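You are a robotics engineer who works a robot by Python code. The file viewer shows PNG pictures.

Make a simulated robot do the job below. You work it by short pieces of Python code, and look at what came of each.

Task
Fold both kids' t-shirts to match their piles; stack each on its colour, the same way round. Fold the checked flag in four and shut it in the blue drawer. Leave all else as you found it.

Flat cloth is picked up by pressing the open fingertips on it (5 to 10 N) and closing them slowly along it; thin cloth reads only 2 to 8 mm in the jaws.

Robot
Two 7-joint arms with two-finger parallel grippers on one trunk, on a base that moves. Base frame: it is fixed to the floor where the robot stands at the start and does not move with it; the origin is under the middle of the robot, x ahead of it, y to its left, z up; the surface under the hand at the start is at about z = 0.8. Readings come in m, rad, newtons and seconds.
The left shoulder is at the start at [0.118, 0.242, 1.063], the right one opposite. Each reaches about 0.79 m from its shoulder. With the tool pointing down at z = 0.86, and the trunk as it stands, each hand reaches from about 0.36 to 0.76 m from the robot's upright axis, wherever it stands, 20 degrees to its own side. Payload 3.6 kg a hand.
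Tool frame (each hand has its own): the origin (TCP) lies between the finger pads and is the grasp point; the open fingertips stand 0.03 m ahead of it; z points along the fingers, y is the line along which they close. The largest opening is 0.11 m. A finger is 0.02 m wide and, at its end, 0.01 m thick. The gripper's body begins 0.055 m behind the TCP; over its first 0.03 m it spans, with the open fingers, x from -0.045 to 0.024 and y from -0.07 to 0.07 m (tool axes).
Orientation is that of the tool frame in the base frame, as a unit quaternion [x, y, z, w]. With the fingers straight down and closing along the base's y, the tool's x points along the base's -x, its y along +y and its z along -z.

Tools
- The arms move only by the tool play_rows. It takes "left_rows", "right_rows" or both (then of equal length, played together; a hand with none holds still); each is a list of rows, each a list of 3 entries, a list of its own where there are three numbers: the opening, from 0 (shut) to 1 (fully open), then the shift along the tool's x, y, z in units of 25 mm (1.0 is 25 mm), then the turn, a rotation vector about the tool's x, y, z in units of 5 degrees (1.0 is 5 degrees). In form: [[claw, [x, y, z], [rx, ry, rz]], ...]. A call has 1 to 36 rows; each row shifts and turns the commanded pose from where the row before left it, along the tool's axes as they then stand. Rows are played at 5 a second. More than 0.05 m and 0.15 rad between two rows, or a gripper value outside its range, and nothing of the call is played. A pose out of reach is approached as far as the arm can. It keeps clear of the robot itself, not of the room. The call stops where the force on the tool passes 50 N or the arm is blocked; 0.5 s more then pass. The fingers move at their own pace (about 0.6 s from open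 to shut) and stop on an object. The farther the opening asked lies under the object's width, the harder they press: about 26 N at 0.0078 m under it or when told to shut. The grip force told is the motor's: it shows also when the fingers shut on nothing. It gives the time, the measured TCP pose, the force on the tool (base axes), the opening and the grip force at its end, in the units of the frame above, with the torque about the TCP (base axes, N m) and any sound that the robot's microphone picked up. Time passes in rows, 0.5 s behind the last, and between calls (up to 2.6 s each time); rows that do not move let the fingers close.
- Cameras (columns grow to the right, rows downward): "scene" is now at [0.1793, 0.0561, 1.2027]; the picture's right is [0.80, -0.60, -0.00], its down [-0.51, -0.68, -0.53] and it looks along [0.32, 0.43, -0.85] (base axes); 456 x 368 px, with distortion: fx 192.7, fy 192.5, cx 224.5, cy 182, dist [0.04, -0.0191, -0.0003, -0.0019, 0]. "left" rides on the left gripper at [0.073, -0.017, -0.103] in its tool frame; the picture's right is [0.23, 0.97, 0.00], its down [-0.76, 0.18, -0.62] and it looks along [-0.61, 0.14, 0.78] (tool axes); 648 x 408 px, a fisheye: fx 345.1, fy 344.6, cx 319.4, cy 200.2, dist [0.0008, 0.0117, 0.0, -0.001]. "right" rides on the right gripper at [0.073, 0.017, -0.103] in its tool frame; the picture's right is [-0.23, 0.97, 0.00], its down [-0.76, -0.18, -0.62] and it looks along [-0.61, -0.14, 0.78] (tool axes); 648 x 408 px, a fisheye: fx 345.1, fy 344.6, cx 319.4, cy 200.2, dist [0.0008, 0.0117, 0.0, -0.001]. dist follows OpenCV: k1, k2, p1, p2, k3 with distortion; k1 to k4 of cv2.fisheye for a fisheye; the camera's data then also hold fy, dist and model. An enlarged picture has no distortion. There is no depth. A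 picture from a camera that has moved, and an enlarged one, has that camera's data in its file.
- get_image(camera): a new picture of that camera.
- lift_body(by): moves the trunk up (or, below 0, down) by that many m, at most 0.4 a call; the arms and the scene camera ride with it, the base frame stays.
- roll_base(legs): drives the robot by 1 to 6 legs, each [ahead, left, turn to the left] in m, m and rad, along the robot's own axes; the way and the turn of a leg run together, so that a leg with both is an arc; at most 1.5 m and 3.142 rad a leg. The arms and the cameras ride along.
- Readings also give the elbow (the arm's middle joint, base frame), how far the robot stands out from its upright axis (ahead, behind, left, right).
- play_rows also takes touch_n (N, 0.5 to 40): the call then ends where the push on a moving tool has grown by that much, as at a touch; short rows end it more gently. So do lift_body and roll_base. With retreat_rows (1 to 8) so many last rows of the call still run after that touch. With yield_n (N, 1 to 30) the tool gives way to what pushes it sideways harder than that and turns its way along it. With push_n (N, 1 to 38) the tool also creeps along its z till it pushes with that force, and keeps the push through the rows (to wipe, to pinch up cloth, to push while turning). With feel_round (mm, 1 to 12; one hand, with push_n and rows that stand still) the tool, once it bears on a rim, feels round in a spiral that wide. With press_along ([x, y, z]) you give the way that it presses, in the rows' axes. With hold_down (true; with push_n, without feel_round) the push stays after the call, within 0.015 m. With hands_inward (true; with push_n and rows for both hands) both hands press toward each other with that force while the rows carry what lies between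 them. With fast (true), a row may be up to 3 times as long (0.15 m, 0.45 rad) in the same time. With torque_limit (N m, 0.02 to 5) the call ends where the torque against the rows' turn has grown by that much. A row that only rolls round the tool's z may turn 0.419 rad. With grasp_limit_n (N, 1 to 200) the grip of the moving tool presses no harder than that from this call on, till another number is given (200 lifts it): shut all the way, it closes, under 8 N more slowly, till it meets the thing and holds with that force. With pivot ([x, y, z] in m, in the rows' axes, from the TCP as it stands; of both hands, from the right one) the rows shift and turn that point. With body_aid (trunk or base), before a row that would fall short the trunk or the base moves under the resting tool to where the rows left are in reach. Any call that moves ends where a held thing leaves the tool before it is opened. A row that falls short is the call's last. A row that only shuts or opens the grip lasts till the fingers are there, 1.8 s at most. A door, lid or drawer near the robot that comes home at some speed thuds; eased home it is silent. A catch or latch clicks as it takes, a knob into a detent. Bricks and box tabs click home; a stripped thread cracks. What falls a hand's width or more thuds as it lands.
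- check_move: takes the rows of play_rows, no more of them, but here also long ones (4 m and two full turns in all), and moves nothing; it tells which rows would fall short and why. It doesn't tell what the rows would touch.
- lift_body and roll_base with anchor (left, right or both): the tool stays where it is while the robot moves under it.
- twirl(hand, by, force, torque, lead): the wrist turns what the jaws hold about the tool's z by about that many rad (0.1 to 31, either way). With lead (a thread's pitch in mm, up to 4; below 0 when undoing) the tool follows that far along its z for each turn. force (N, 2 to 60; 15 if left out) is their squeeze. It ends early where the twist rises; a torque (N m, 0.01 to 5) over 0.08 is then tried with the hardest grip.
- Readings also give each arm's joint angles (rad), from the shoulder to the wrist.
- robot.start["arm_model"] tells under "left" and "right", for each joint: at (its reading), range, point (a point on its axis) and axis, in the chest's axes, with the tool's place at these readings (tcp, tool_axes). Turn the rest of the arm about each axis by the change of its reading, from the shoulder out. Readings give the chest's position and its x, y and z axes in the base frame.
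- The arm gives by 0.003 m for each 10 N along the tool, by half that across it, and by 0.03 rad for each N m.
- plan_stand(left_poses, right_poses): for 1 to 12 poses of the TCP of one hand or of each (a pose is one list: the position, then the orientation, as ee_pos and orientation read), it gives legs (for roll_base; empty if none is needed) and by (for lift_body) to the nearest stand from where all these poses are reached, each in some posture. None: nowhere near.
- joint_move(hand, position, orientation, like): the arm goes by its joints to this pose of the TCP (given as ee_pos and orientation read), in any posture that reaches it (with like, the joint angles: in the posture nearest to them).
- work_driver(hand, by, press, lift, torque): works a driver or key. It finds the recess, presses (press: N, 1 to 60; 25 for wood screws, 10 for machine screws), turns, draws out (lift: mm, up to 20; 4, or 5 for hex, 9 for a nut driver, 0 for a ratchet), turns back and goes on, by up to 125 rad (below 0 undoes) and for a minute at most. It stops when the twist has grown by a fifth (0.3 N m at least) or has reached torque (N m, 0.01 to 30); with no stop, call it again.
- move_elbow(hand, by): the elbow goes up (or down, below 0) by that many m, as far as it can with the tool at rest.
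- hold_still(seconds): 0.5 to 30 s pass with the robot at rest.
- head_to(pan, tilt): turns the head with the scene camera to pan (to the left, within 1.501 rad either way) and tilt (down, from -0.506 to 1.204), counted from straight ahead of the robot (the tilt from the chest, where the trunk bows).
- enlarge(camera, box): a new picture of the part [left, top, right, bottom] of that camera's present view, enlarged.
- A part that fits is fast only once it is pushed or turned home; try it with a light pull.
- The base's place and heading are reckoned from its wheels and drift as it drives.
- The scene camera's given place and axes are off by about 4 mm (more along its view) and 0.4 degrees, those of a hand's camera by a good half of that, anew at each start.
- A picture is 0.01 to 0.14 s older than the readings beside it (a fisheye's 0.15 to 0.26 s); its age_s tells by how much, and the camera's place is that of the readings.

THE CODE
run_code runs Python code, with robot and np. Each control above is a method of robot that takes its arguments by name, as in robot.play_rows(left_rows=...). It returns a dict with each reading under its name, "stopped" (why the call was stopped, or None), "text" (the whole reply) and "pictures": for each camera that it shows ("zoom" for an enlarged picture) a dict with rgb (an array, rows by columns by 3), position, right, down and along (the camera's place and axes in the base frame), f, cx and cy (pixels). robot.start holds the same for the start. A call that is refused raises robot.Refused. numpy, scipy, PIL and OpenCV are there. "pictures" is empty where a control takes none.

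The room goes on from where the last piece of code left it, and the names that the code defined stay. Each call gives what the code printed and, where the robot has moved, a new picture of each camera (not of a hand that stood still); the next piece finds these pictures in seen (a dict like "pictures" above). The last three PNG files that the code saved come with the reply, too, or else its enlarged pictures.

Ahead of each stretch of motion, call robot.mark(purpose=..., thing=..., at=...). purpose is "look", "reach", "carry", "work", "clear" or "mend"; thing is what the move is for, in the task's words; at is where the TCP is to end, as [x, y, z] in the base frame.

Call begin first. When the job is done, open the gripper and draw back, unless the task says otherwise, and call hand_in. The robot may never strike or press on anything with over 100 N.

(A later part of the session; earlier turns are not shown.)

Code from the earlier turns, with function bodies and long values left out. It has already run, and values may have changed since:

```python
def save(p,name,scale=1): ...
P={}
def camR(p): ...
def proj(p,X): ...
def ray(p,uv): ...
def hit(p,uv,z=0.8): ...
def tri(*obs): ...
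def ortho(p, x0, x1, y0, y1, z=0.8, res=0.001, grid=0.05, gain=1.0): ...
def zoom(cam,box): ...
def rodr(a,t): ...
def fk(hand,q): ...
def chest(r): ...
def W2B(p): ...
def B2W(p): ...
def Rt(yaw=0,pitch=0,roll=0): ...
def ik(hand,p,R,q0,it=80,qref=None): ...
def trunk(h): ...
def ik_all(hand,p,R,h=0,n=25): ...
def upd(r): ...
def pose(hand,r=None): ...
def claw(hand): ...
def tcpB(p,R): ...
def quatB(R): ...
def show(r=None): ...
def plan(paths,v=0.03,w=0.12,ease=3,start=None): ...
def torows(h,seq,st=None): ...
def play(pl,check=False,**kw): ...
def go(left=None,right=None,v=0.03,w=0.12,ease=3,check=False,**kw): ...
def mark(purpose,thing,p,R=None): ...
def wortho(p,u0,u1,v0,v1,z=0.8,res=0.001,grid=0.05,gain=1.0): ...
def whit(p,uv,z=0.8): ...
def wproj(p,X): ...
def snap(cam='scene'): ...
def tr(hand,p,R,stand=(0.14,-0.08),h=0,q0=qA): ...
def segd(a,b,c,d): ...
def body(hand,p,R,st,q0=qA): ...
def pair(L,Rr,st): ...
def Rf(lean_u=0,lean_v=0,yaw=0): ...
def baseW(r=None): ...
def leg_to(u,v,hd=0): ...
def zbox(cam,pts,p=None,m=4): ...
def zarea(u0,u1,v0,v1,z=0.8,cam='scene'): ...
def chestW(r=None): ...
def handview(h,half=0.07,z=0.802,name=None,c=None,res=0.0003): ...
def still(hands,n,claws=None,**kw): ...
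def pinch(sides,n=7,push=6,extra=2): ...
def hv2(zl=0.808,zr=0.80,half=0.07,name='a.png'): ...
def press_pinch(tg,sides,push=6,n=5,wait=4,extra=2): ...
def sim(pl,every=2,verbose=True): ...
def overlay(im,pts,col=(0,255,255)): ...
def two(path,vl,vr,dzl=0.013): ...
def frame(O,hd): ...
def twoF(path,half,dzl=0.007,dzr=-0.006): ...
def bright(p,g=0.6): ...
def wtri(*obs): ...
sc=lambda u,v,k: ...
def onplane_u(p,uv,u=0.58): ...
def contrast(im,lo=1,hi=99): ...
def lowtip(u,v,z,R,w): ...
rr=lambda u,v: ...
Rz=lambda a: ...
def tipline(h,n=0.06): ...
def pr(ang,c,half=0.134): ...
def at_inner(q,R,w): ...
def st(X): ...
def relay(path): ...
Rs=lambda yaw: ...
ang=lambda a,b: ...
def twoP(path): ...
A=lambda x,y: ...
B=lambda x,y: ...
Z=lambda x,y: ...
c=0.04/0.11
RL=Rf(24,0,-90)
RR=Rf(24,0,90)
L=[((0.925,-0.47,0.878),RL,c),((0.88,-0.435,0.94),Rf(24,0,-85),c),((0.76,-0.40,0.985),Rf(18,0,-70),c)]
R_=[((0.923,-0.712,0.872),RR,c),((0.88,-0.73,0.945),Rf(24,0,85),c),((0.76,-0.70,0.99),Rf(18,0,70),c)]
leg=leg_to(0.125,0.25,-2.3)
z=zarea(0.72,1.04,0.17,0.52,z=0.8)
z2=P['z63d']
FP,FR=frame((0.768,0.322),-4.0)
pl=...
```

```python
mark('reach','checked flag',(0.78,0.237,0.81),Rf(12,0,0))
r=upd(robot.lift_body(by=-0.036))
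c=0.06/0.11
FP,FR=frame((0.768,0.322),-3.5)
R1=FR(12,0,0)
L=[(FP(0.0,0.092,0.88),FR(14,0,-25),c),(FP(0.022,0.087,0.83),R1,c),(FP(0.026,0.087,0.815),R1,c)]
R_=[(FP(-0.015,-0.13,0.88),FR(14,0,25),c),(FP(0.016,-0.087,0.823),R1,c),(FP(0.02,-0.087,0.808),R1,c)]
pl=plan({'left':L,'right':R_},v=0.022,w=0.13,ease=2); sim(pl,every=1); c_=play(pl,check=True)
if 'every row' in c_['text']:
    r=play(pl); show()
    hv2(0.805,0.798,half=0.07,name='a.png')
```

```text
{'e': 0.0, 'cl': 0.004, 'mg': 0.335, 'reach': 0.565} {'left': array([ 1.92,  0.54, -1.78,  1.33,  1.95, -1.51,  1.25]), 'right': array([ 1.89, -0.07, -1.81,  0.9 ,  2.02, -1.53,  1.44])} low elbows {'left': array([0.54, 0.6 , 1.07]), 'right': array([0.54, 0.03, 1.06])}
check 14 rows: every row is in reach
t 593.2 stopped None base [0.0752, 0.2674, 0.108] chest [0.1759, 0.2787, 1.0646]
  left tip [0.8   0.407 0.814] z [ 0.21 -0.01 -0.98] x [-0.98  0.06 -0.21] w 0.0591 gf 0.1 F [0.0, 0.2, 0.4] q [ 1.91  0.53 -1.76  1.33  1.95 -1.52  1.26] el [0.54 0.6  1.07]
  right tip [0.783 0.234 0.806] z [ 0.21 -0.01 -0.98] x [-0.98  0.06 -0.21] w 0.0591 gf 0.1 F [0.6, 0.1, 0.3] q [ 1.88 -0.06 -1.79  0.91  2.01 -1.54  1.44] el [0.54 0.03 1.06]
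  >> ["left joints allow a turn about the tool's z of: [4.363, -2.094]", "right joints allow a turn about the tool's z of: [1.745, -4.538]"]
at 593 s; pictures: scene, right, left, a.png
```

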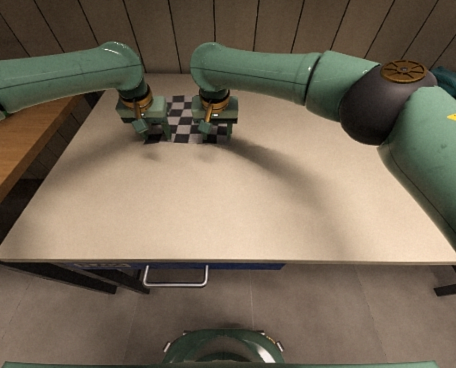

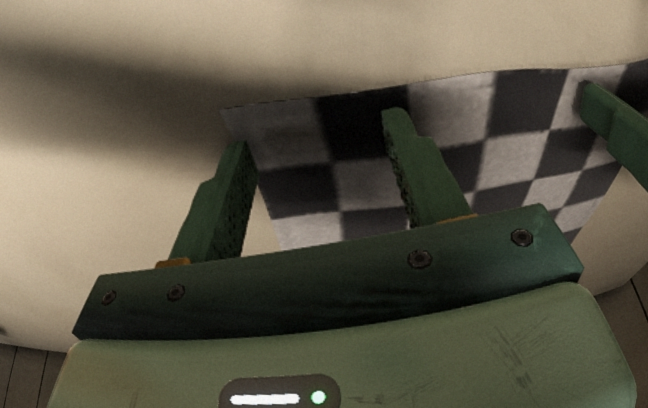

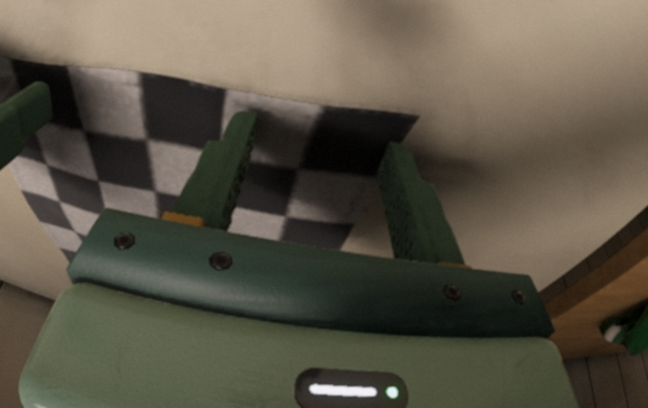

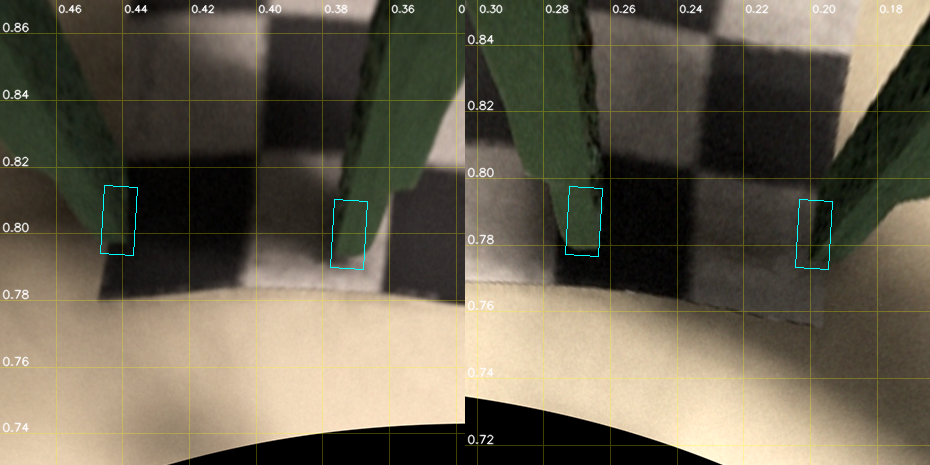

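```python
c=0.05/0.11
FP2,FR2=frame((0.46,0.34),-3.8)
pa=plan({'left':[(FP(0.027,0.086,0.809),R1,c)],'right':[(FP(0.02,-0.086,0.801),R1,c)]},v=0.004,ease=0)
pb=plan({'left':[(FP2(0.027,0.086,0.807),FR2(2,0,0),c)],'right':[(FP2(0.02,-0.086,0.799),FR2(2,0,0),c)]},start={h:pa[h][-1] for h in pa},v=0.016,ease=4)
pp={h:pa[h]+[pa[h][-1]]*7+pb[h] for h in pa}; print(len(pp['left'])); sim(pp); c_=play(pp,check=True)
if 'every row' in c_['text']:
    mark('work','checked flag',pb['right'][-1][0],pb['right'][-1][1])
    r=play(pp,push_n=5); show()
    hv2(0.805,0.798,half=0.09,name='a.png')
```

```text
33
{'e': 0.004, 'cl': 0.003, 'mg': 0.02, 'reach': 0.566} {'left': array([ 2.11,  0.91, -2.  ,  2.49,  1.92, -1.56,  2.02]), 'right': array([ 2.1 ,  0.07, -1.9 ,  2.1 ,  2.01, -1.42,  2.4 ])} low elbows {'left': array([0.54, 0.6 , 1.07]), 'right': array([0.54, 0.03, 1.06])}
check 33 rows: every row is in reach
t 600.2 stopped None base [0.0752, 0.2674, 0.108] chest [0.1754, 0.2784, 1.0646]
  left tip [0.494 0.424 0.803] z [ 0.04  0.   -1.  ] x [-1.    0.07 -0.04] w 0.0498 gf 0.1 F [1.7, 0.3, 7.3] q [ 2.04  0.93 -1.94  2.51  1.9  -1.62  2.06] el [0.47 0.71 1.09]
  right tip [0.476 0.253 0.799] z [ 0.04 -0.   -1.  ] x [-1.    0.07 -0.04] w 0.0501 gf 0.1 F [1.7, -1.2, 6.6] q [ 2.1   0.06 -1.9   2.09  2.   -1.42  2.4 ] el [ 0.53 -0.01  1.13]
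  >> ["left joints allow a turn about the tool's z of: [5.236, -1.047]", "right joints allow a turn about the tool's z of: [1.396, -6.109]"]
at 600 s; pictures: scene, right, left, a.png
```

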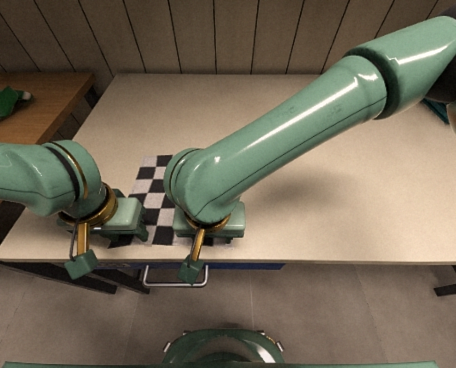

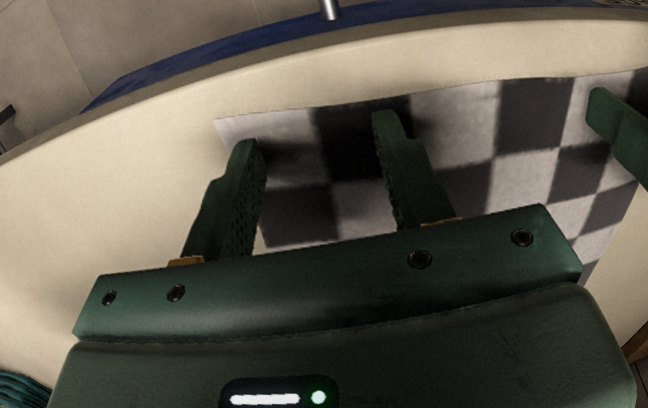

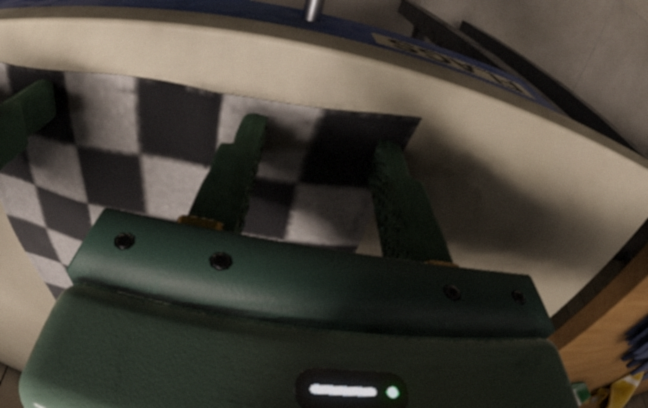

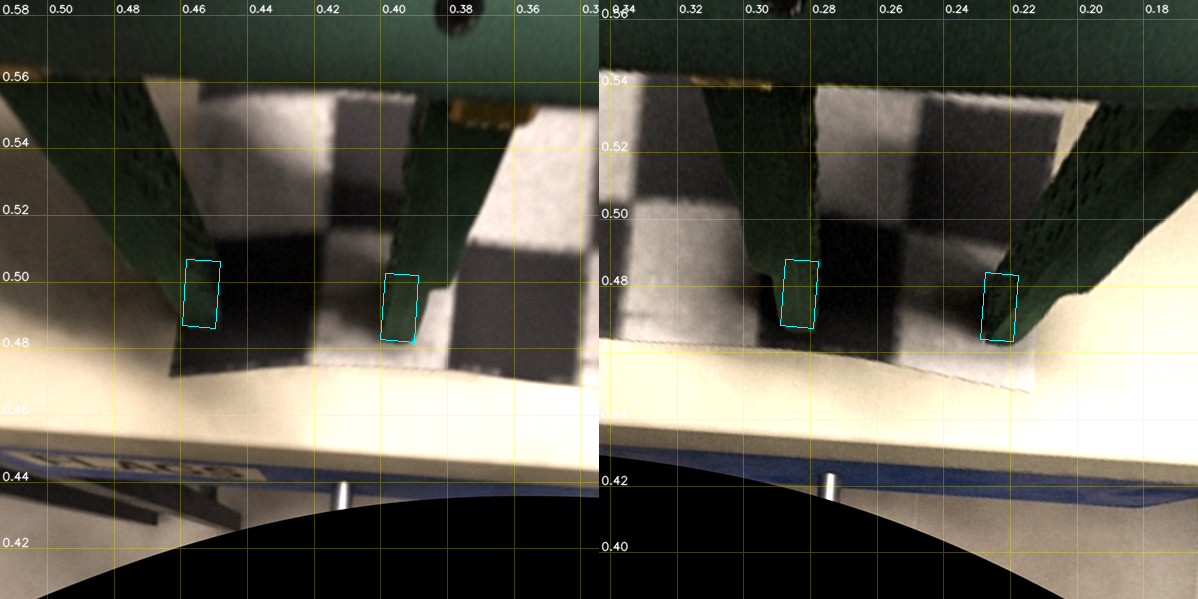

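```python
c=0.045/0.11
RLf=FR2(12,0,0); RRf=FR2(0,0,0)
L=[((0.505,0.424,0.83),FR2(2,0,0),c),((0.62,0.40,0.85),FR2(8,0,0),c),((0.705,0.325,0.84),RLf,c),((0.708,0.319,0.825),RLf,c)]
R_=[((0.476,0.254,0.82),RRf,c),((0.476,0.265,0.828),RRf,c),((0.476,0.325,0.826),RRf,c),((0.476,0.337,0.816),RRf,c)]
pl=plan({'left':L,'right':R_},v=0.022,ease=2); sim(pl,every=1); c_=play(pl,check=True)
if 'every row' in c_['text']:
    mark('reach','checked flag',R_[-1][0],RRf)
    r=play(pl); show()
    hv2(0.804,0.799,half=0.07,name='a.png')
```

```text
{'e': 0.003, 'cl': 0.002, 'mg': 0.02, 'reach': 0.442} {'left': array([ 1.98,  0.47, -1.81,  1.69,  1.93, -1.56,  1.7 ]), 'right': array([ 2.1 , -0.17, -1.82,  1.8 ,  2.17, -1.46,  2.34])} low elbows {'left': array([0.55, 0.58, 1.09]), 'right': array([0.52, 0.07, 1.13])}
check 15 rows: every row is in reach
t 603.5 stopped None base [0.0752, 0.2674, 0.108] chest [0.1763, 0.2786, 1.0635]
  left tip [0.709 0.32  0.822] z [ 0.2  -0.01 -0.98] x [-0.98  0.06 -0.2 ] w 0.0438 gf 0.0 F [0.0, 0.2, 0.4] q [ 1.98  0.47 -1.79  1.69  1.93 -1.57  1.7 ] el [0.55 0.58 1.09]
  right tip [0.476 0.337 0.814] z [-0.   -0.01 -1.  ] x [-1.    0.07  0.  ] w 0.0462 gf 0.1 F [0.2, 0.2, 0.3] q [ 2.1  -0.18 -1.83  1.8   2.18 -1.46  2.34] el [0.52 0.07 1.13]
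  >> ["left joints allow a turn about the tool's z of: [4.887, -1.745]", "right joints allow a turn about the tool's z of: [1.222, -6.109]"]
at 604 s; pictures: scene, right, left, a.png
```

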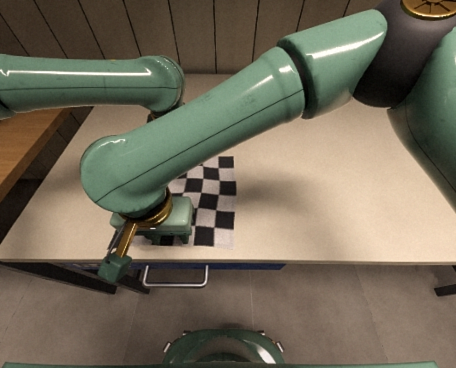

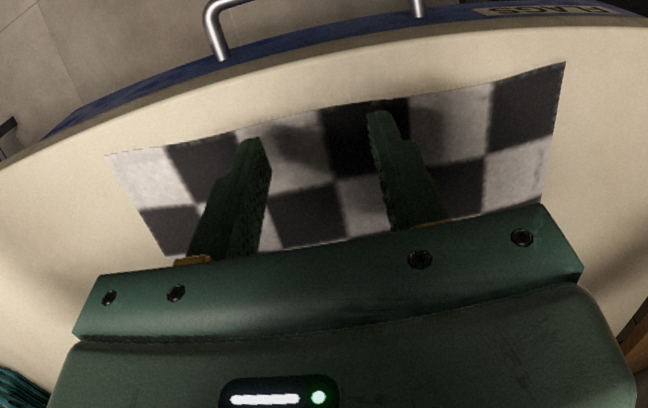

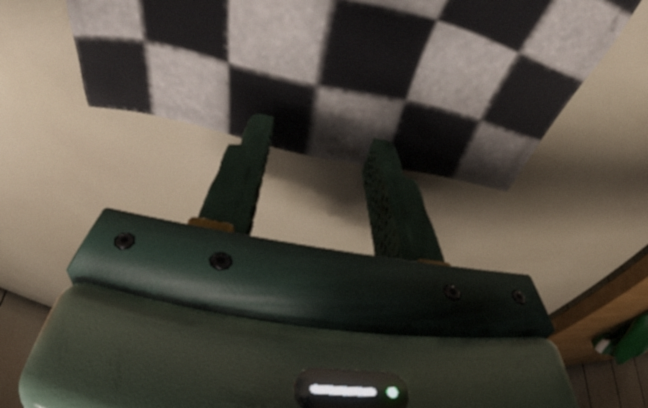

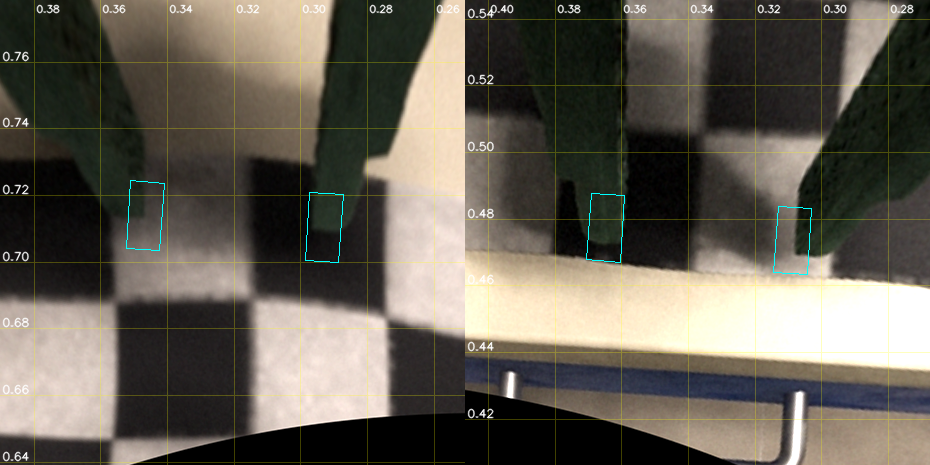

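```python
mark('reach','checked flag',(0.479,0.338,0.799),RRf)
r=press_pinch({'left':((0.715,0.3155,0.808),RLf),'right':((0.479,0.338,0.801),RRf)},{'left':0,'right':0},n=9,wait=6,push=7)
show()
```

```text
t 614.1 stopped None base [0.0752, 0.2674, 0.108] chest [0.1755, 0.2783, 1.0635]
  left tip [0.716 0.315 0.806] z [ 0.21 -0.01 -0.98] x [-0.98  0.06 -0.21] w 0.0027 gf 4.7 F [-1.4, 0.3, 6.7] q [ 1.94  0.45 -1.8   1.65  1.88 -1.54  1.69] el [0.55 0.58 1.08]
  right tip [0.479 0.338 0.798] z [ 0.01  0.   -1.  ] x [-1.    0.07 -0.01] w 0.0024 gf 3.8 F [1.0, -1.4, 6.3] q [ 2.07 -0.18 -1.86  1.78  2.13 -1.44  2.33] el [0.53 0.07 1.12]
  >> ["left joints allow a turn about the tool's z of: [4.712, -1.396]", "right joints allow a turn about the tool's z of: [1.047, -5.934]"]
at 614 s; pictures: scene, right, left
```

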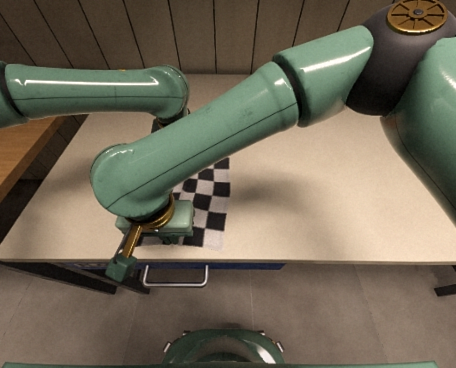

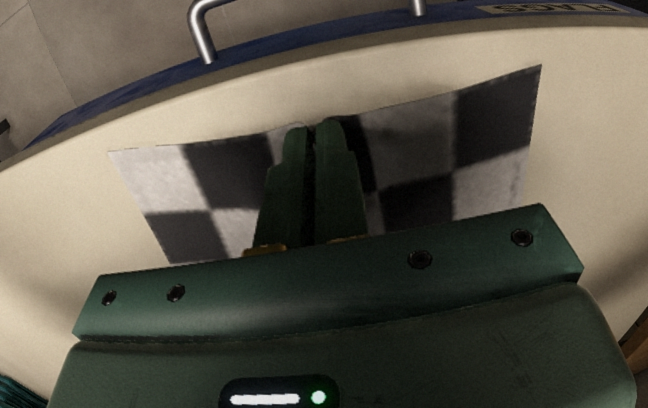

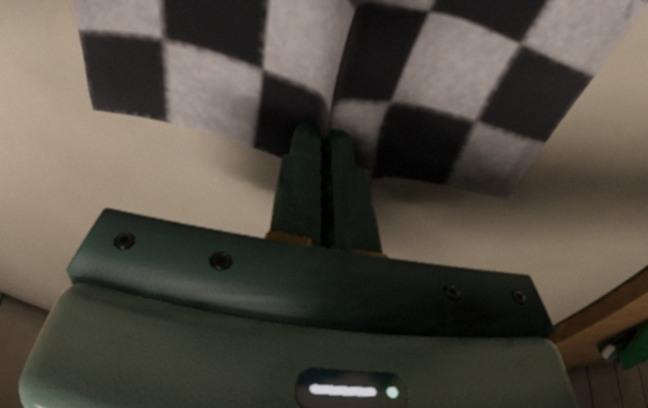

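```python
pL,RL=pose('left'); pR,RR=pose('right')
sh=lambda t,z: FP2(0,t,z)-FP2(0,0,0)
L=[(pL+sh(0.002,0.04)+[0.001,0,0],RL,0),(pL+sh(0.015,0.095)+[0.002,0,0],RL,0),(pL+sh(0.06,0.125)+[0.002,0,0],RL,0)]
R_=[(pR+sh(0.002,0.04),RR,0),(pR+sh(0.015,0.095),RR,0),(pR+sh(0.06,0.127),RR,0)]
pl=plan({'left':L,'right':R_},v=0.014,ease=3); sim(pl,every=1); c_=play(pl,check=True)
if 'every row' in c_['text']:
    mark('work','checked flag',R_[-1][0],RR)
    r=play(pl); show()
    z=zarea(0.44,0.76,0.28,0.5,z=0.85)
    save(bright(z['rgb'],0.7),'a.png',2)
```

```text
{'e': 0.0, 'cl': 0.054, 'mg': 0.088, 'reach': 0.48} {'left': array([ 2.17,  0.6 , -1.73,  1.68,  2.19, -1.75,  1.6 ]), 'right': array([ 2.31, -0.31, -1.65,  1.5 ,  2.52, -1.67,  2.27])} low elbows {'left': array([0.55, 0.58, 1.08]), 'right': array([0.52, 0.07, 1.12])}
check 14 rows: every row is in reach
t 617.5 stopped None base [0.0752, 0.2674, 0.108] chest [0.1762, 0.2791, 1.0633]
  left tip [0.722 0.375 0.928] z [ 0.21 -0.01 -0.98] x [-0.98  0.06 -0.21] w 0.0024 gf 3.9 F [-0.3, 0.0, -0.2] q [ 2.17  0.6  -1.74  1.68  2.19 -1.76  1.6 ] el [0.52 0.62 1.14]
  right tip [0.483 0.397 0.922] z [ 0.  0. -1.] x [-1.    0.07 -0.  ] w 0.0024 gf 3.8 F [1.3, -0.1, 0.1] q [ 2.31 -0.31 -1.66  1.51  2.52 -1.65  2.26] el [0.49 0.11 1.18]
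  >> ["left joints allow a turn about the tool's z of: [5.236, -1.92]", "right joints allow a turn about the tool's z of: [1.047, -5.934]"]
at 619 s; pictures: scene, right, left, a.png
```

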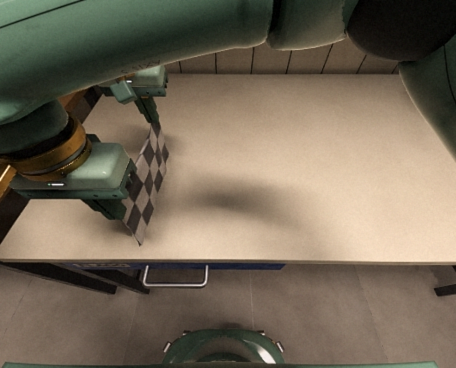

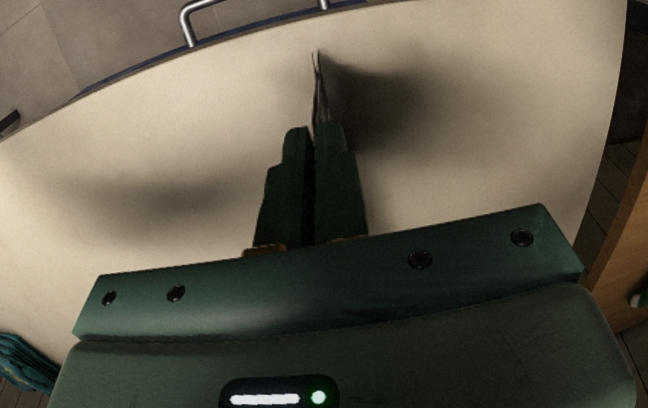

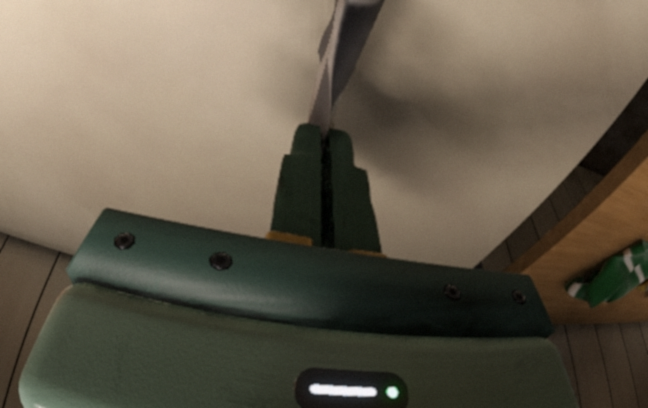

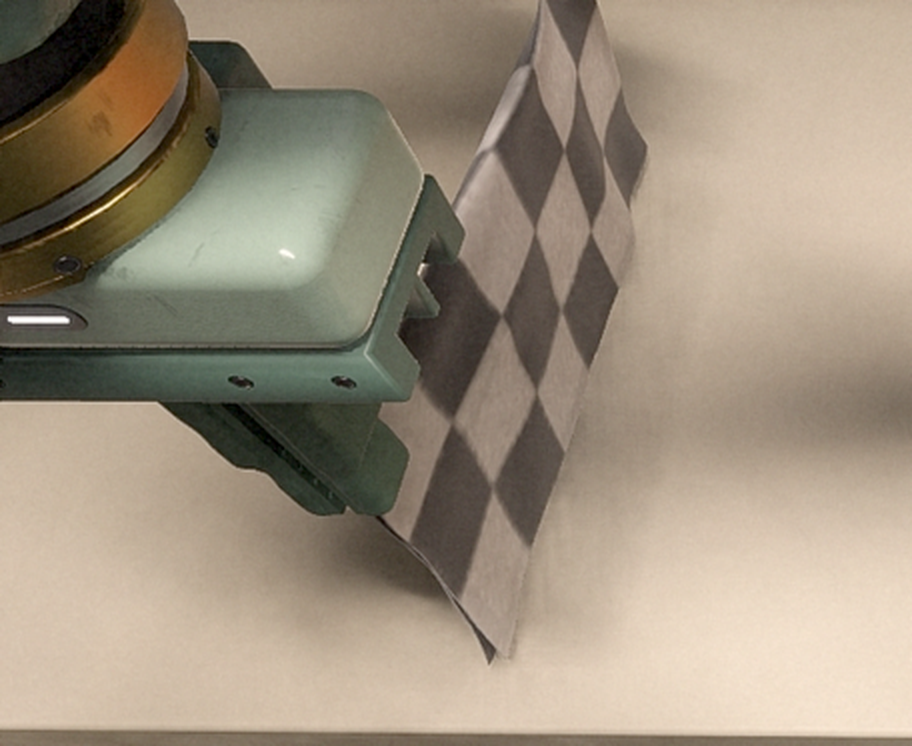

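```python
pL,RL=pose('left'); pR,RR=pose('right')
def lay(path):
    L=[(np.array([pL[0],pL[1],0])+sh(t,z+0.006),FR2(12,ro,0),0) for t,z,ro in path]
    R_=[(np.array([pR[0],pR[1],0])+sh(t,z-0.001),FR2(0,ro,0),0) for t,z,ro in path]
    return {'left':L,'right':R_}
for ro in (30,36,42):
    path=[(-0.022,0.906,ro*0.2),(-0.055,0.878,ro*0.45),(-0.092,0.842,ro*0.75),(-0.122,0.817,ro)]
    pl=plan(lay(path),v=0.012,w=0.07,ease=2); print(ro,end=' '); sim(pl,every=1)
c_=play(pl,check=True)
```

```text
30 {'e': 0.0, 'cl': 0.055, 'mg': 0.109, 'reach': 0.532} {'left': array([ 2.04, -0.13, -2.03,  1.18,  2.22, -1.99,  1.85]), 'right': array([ 1.86,  0.42, -1.78,  2.31,  1.53, -1.08,  2.28])} low elbows {'left': array([0.55, 0.4 , 1.1 ]), 'right': array([ 0.51, -0.12,  1.05])}
36 {'e': 0.0, 'cl': 0.055, 'mg': 0.11, 'reach': 0.544} {'left': array([ 2.02, -0.22, -2.08,  1.08,  2.27, -2.08,  1.86]), 'right': array([ 1.78,  0.5 , -1.76,  2.34,  1.42, -1.01,  2.23])} low elbows {'left': array([0.54, 0.38, 1.09]), 'right': array([ 0.5 , -0.14,  1.03])}
42 {'e': 0.0, 'cl': 0.055, 'mg': 0.103, 'reach': 0.557} {'left': array([ 2.  , -0.3 , -2.15,  0.98,  2.33, -2.16,  1.87]), 'right': array([ 1.7 ,  0.58, -1.74,  2.36,  1.31, -0.92,  2.16])} low elbows {'left': array([0.54, 0.35, 1.09]), 'right': array([ 0.49, -0.16,  1.01])}
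check 17 rows: every row is in reach
at 619 s; pictures: scene
```

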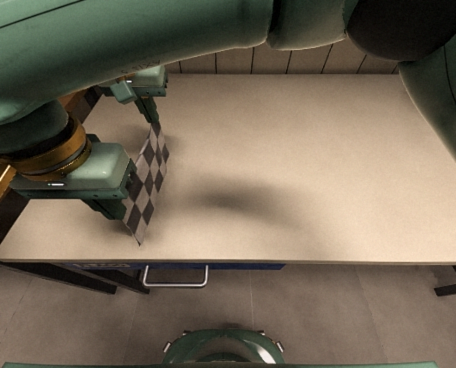

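```python
ro=40
path=[(-0.022,0.906,ro*0.2),(-0.055,0.878,ro*0.45),(-0.092,0.842,ro*0.75),(-0.122,0.816,ro)]
pl=plan(lay(path),v=0.012,w=0.07,ease=2)
mark('work','checked flag',pl['right'][-1][0],pl['right'][-1][1])
r=play(pl); show()
save(np.hstack([bright(snap('left')['rgb'],0.6),bright(snap('right')['rgb'],0.6)]),'b.png')
pL,RL=pose('left'); pR,RR=pose('right'); c1=0.018/0.11
op={'left':[(pL+sh(-0.001*k,0.001*k),RL,c1) for k in (1,2,3)],'right':[(pR+sh(-0.001*k,0.001*k),RR,c1) for k in (1,2,3)]}
L=[(pL+sh(-0.03,0.018),RL,c1),(pL+sh(-0.035,0.06),FR2(12,28,0),c1),((0.70,0.33,0.93),FR2(14,8,-15),0.3)]
R_=[(pR+sh(-0.028,0.018),RR,c1),(pR+sh(-0.045,0.055)+[0.01,0,0],FR2(0,28,0),c1),((0.53,0.19,0.92),FR2(0,10,10),0.3)]
pb=plan({'left':L,'right':R_},v=0.018,w=0.1,ease=2,start={h:op[h][-1] for h in op})
pl={h:op[h]+pb[h] for h in op}; sim(pl,every=1); c_=play(pl,check=True)
if 'every row' in c_['text']:
    mark('clear','checked flag',R_[-1][0],R_[-1][1])
    r=play(pl); show()
    z=zarea(0.43,0.76,0.2,0.44,z=0.8); P['z64']=z
    save(wortho(z,0.42,0.78,0.16,0.46,z=0.802,res=0.0005,gain=1.3),'a.png')
```

```text
t 623.0 stopped None base [0.0752, 0.2675, 0.108] chest [0.1764, 0.2786, 1.0632]
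  left tip [0.714 0.253 0.822] z [ 0.25  0.61 -0.75] x [-0.97  0.2  -0.17] w 0.0024 gf 4.5 F [0.1, 0.4, 0.4] q [ 1.99 -0.25 -2.07  1.04  2.28 -2.18  1.91] el [0.54 0.37 1.08]
  right tip [0.476 0.274 0.814] z [ 0.04  0.64 -0.77] x [-1.    0.07 -0.  ] w 0.0024 gf 3.5 F [1.4, -1.2, 1.9] q [ 1.7   0.56 -1.72  2.36  1.35 -0.97  2.18] el [ 0.49 -0.15  1.01]
  >> ["left joints allow a turn about the tool's z of: [5.236, -1.222]", "right joints allow a turn about the tool's z of: [0.873, -6.283]"]
{'e': 0.0, 'cl': 0.043, 'mg': 0.057, 'reach': 0.567} {'left': array([ 2.14,  0.44, -1.67,  1.7 ,  2.19, -1.96,  1.6 ]), 'right': array([ 2.25,  0.49, -1.72,  2.11,  2.33, -1.49,  1.85])} low elbows {'left': array([0.53, 0.34, 1.08]), 'right': array([ 0.49, -0.16,  1.01])}
check 17 rows: every row is in reach
t 626.8 stopped None base [0.0752, 0.2674, 0.108] chest [0.1761, 0.2787, 1.064]
  left tip [0.701 0.33  0.931] z [ 0.25  0.12 -0.96] x [-0.92  0.35 -0.19] w 0.0324 gf 0.1 F [0.2, 0.2, 0.6] q [ 2.09  0.44 -1.61  1.7   2.19 -2.03  1.63] el [0.55 0.58 1.13]
  right tip [0.53  0.191 0.92 ] z [ 0.01  0.17 -0.98] x [-0.99 -0.11 -0.03] w 0.0324 gf 0.1 F [0.9, 0.0, 0.4] q [ 2.25  0.48 -1.71  2.11  2.33 -1.5   1.85] el [ 0.49 -0.13  1.17]
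  >> ["left joints allow a turn about the tool's z of: [5.061, -1.92]", "right joints allow a turn about the tool's z of: [1.92, -5.76]"]
at 627 s; pictures: scene, right, left, b.png, a.png
```

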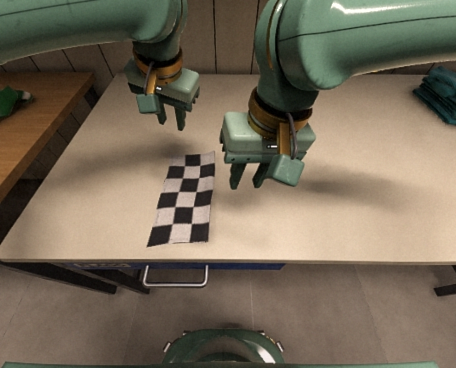

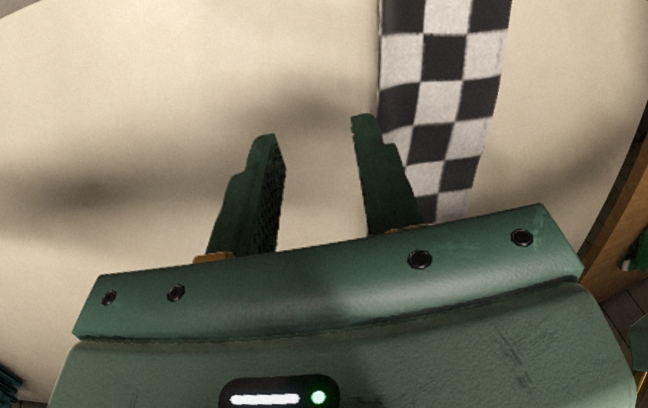

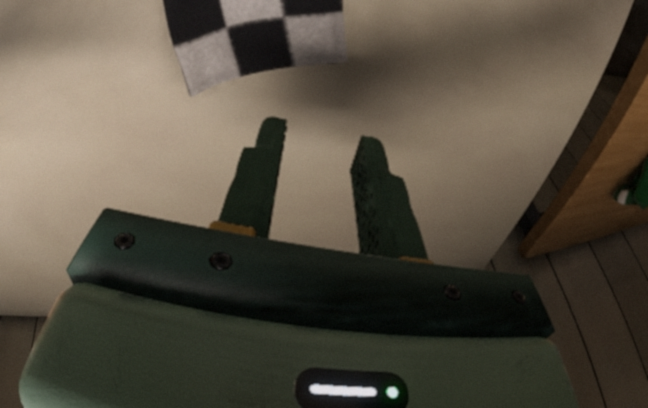

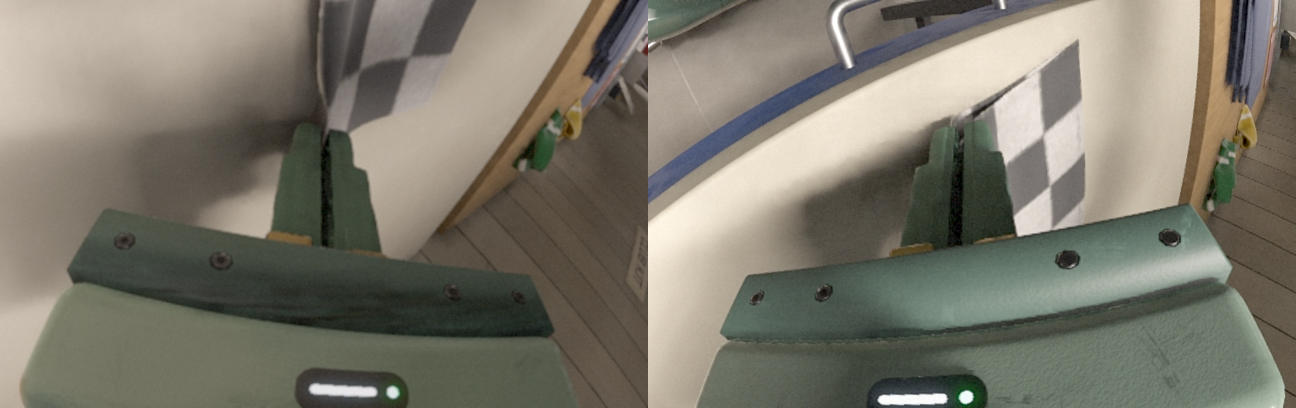

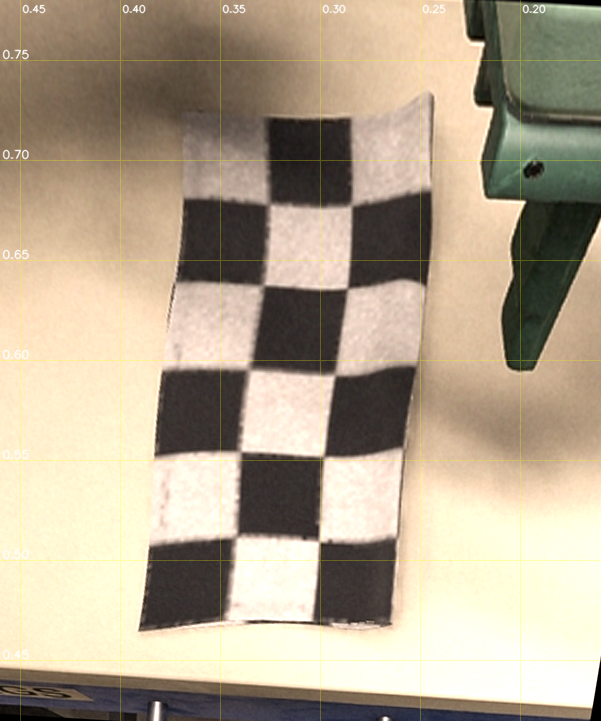

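```python
c=0.048/0.11
RR=FR2(0,0,90)
L=[((0.68,0.43,0.935),FR2(16,3,-50),0.3),((0.63,0.52,0.93),FR2(20,0,-80),0.3),((0.62,0.53,0.925),FR2(22,0,-90),0.3)]
R_=[((0.555,0.235,0.89),FR2(0,5,45),c),((0.59,0.305,0.85),FR2(0,0,82),c),((0.594,0.316,0.822),RR,c)]
pl=plan({'left':L,'right':R_},v=0.024,w=0.13,ease=2); sim(pl,every=1); c_=play(pl,check=True)
if 'every row' in c_['text']:
    mark('reach','checked flag',R_[-1][0],RR)
    r=play(pl); show()
    save(handview('right',0.09,z=0.80),'a.png')
```

```text
{'e': 0.0, 'cl': 0.073, 'mg': 0.207, 'reach': 0.485} {'left': array([ 1.74,  1.29, -1.17,  2.31,  2.05, -1.95,  0.05]), 'right': array([ 1.83, -0.06, -1.6 ,  1.47,  2.15, -1.87,  0.56])} low elbows {'left': array([0.38, 0.77, 1.06]), 'right': array([0.54, 0.03, 1.05])}
check 14 rows: every row is in reach
t 630.0 stopped None base [0.0752, 0.2674, 0.108] chest [0.1761, 0.2789, 1.0636]
  left tip [0.62  0.53  0.925] z [ 0.37 -0.02 -0.93] x [0.06 1.   0.  ] w 0.0324 gf 0.0 F [0.4, 0.2, 0.2] q [ 1.74  1.28 -1.17  2.31  2.06 -1.96  0.06] el [0.38 0.77 1.06]
  right tip [0.594 0.316 0.822] z [-0.   -0.01 -1.  ] x [-0.07 -1.    0.01] w 0.0474 gf 0.1 F [0.6, -0.2, -0.2] q [ 1.85 -0.07 -1.62  1.46  2.16 -1.85  0.56] el [0.54 0.03 1.06]
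  >> ["left joints allow a turn about the tool's z of: [3.491, -2.967]", "right joints allow a turn about the tool's z of: [3.142, -4.014]"]
at 630 s; pictures: scene, right, left, a.png
```

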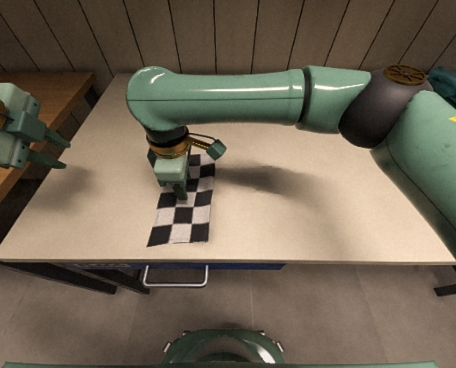

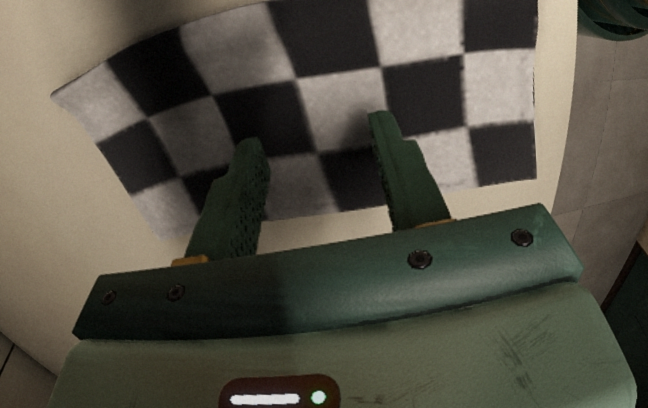

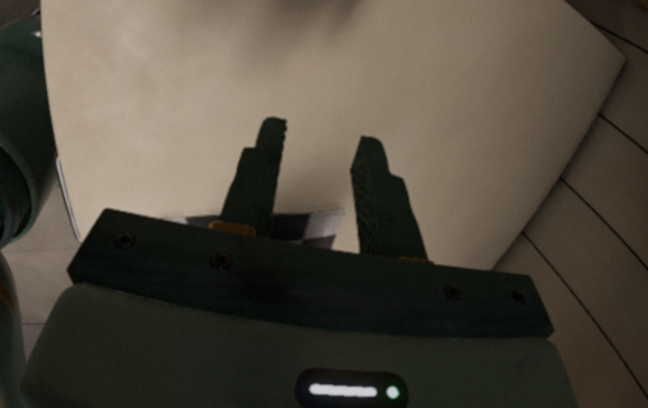

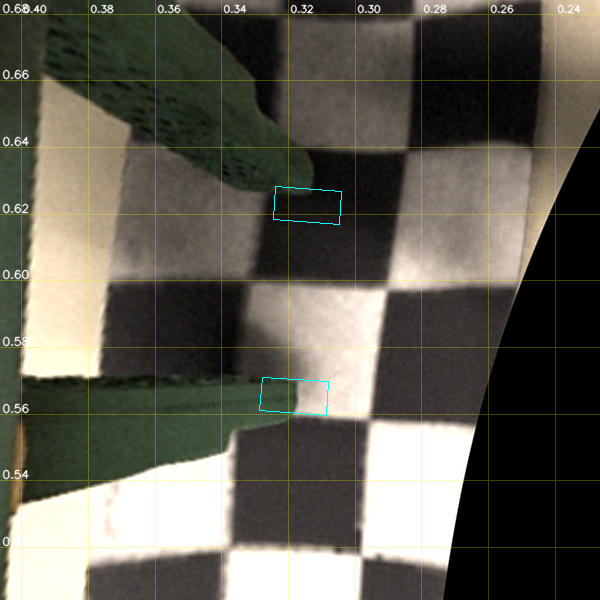

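```python
c=0.054/0.11
r=go(right=[((0.599,0.313,0.808),RR,c)],v=0.008,ease=1)
r=press_pinch({'right':((0.599,0.313,0.802),RR)},{'right':0},n=10,wait=6,push=8); show()
pR,_=pose('right')
mark('work','checked flag',pR+[0,0,0.04],RR)
r=go(right=[(pR+[0,0,0.04],RR,0)],v=0.01,ease=2); show()
z=zarea(0.45,0.75,0.22,0.42,z=0.82)
save(bright(z['rgb'],0.7),'a.png',2)
```

```text
t 641.7 stopped None base [0.0752, 0.2674, 0.108] chest [0.1756, 0.2788, 1.0637]
  left tip [0.62  0.53  0.926] z [ 0.37 -0.02 -0.93] x [0.06 1.   0.  ] w 0.0324 gf 0.1 F [0.2, 0.3, 0.3] q [ 1.74  1.28 -1.17  2.31  2.06 -1.96  0.06] el [0.38 0.77 1.06]
  right tip [0.598 0.313 0.796] z [-0.    0.01 -1.  ] x [-0.06 -1.   -0.01] w 0.0033 gf 2.5 F [0.4, 1.0, 8.8] q [ 1.79 -0.05 -1.63  1.46  2.08 -1.81  0.51] el [0.54 0.03 1.04]
  >> ["right joints allow a turn about the tool's z of: [3.142, -3.84]"]
t 643.4 stopped None base [0.0752, 0.2674, 0.108] chest [0.1761, 0.2789, 1.0636]
  left tip [0.62  0.53  0.926] z [ 0.37 -0.02 -0.93] x [0.06 1.   0.  ] w 0.0324 gf 0.0 F [0.2, 0.2, 0.0] q [ 1.74  1.28 -1.17  2.31  2.06 -1.96  0.06] el [0.38 0.77 1.06]
  right tip [0.599 0.313 0.834] z [-0.   -0.01 -1.  ] x [-0.07 -1.    0.01] w 0.0027 gf 26.4 F [1.0, -0.2, 0.0] q [ 1.88 -0.06 -1.61  1.46  2.19 -1.86  0.55] el [0.54 0.03 1.06]
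  >> ["right joints allow a turn about the tool's z of: [3.142, -4.014]"]
at 643 s; pictures: scene, right, a.png
```

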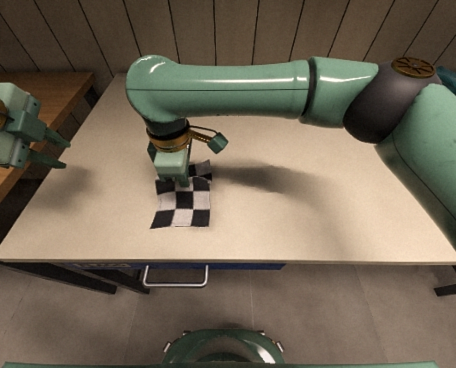

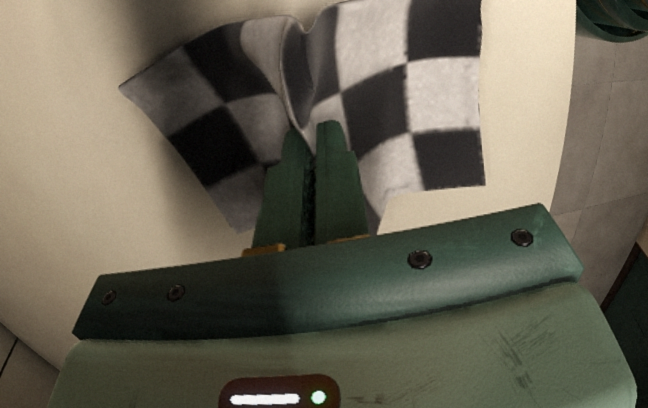

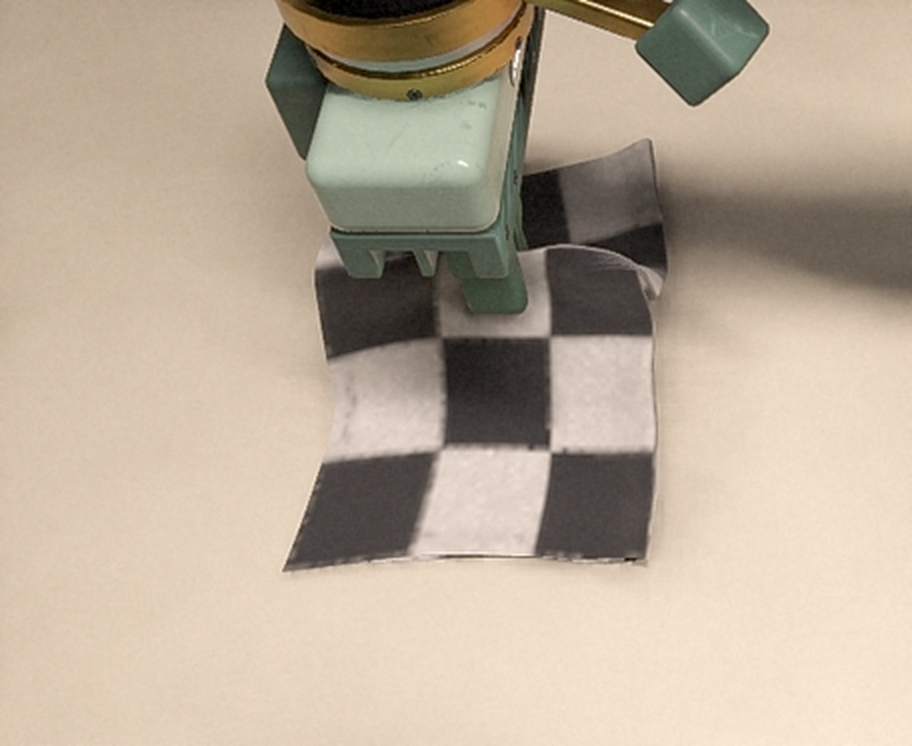

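```python
a=zoom('right',[220,0,400,160]); save(bright(a['rgb'],0.6),'a.png',1.4)
pl_=snap('left'); save(bright(pl_['rgb'],0.6),'b.png',1.3)
```

```text
at 643 s; pictures: a.png, b.png
```

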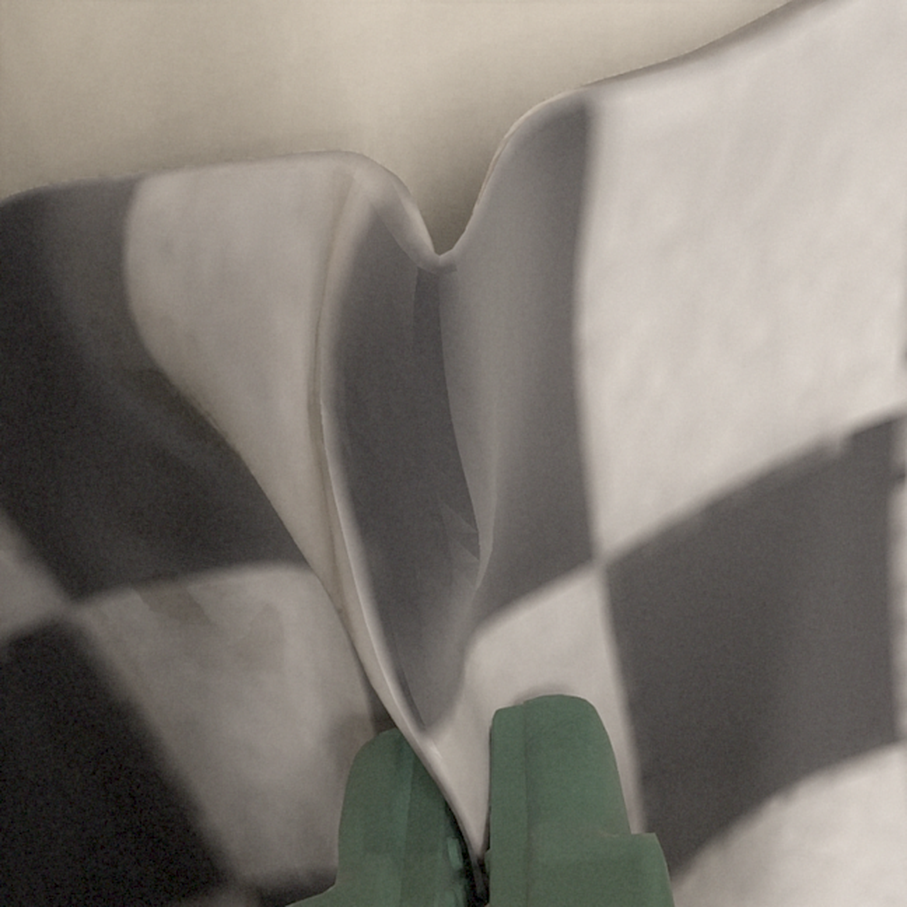

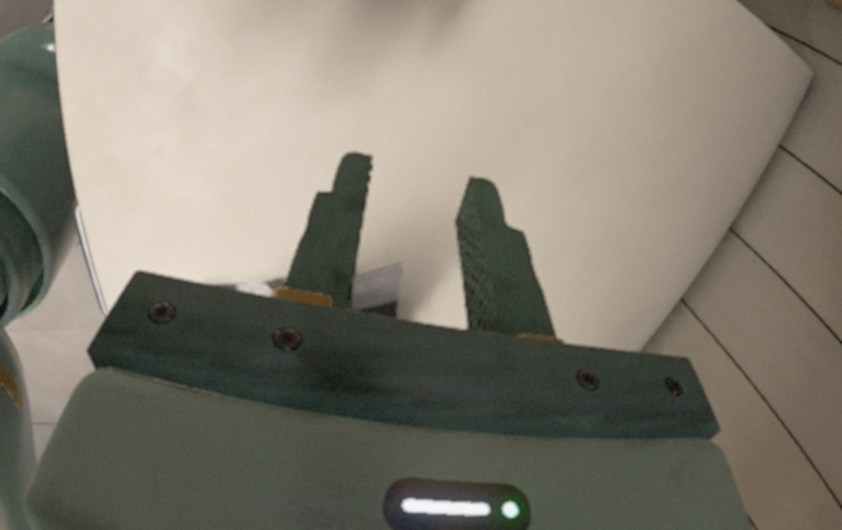

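```python
pR,_=pose('right')
mark('work','checked flag',(0.59,0.31,0.935),RR)
r=go(right=[((0.597,0.313,0.935),RR,0)],v=0.012,ease=2); show()
z=zarea(0.52,0.68,0.22,0.42,z=0.88); P['z65']=z
save(bright(z['rgb'],0.7),'a.png',2)
a=zoom('right',[220,0,400,160]); save(bright(a['rgb'],0.6),'b.png',1.2)
```

```text
t 646.1 stopped None base [0.0752, 0.2674, 0.108] chest [0.1762, 0.2789, 1.0636]
  left tip [0.62  0.53  0.925] z [ 0.37 -0.02 -0.93] x [0.06 1.   0.  ] w 0.0324 gf 0.1 F [0.2, 0.3, 0.1] q [ 1.74  1.28 -1.17  2.31  2.06 -1.96  0.06] el [0.38 0.77 1.06]
  right tip [0.597 0.313 0.935] z [-0.  0. -1.] x [-0.07 -1.   -0.  ] w 0.0027 gf 26.1 F [0.4, -0.2, 0.0] q [ 2.1  -0.06 -1.54  1.42  2.46 -1.98  0.58] el [0.53 0.03 1.13]
  >> ["right joints allow a turn about the tool's z of: [2.967, -4.189]"]
at 647 s; pictures: scene, right, a.png, b.png
```

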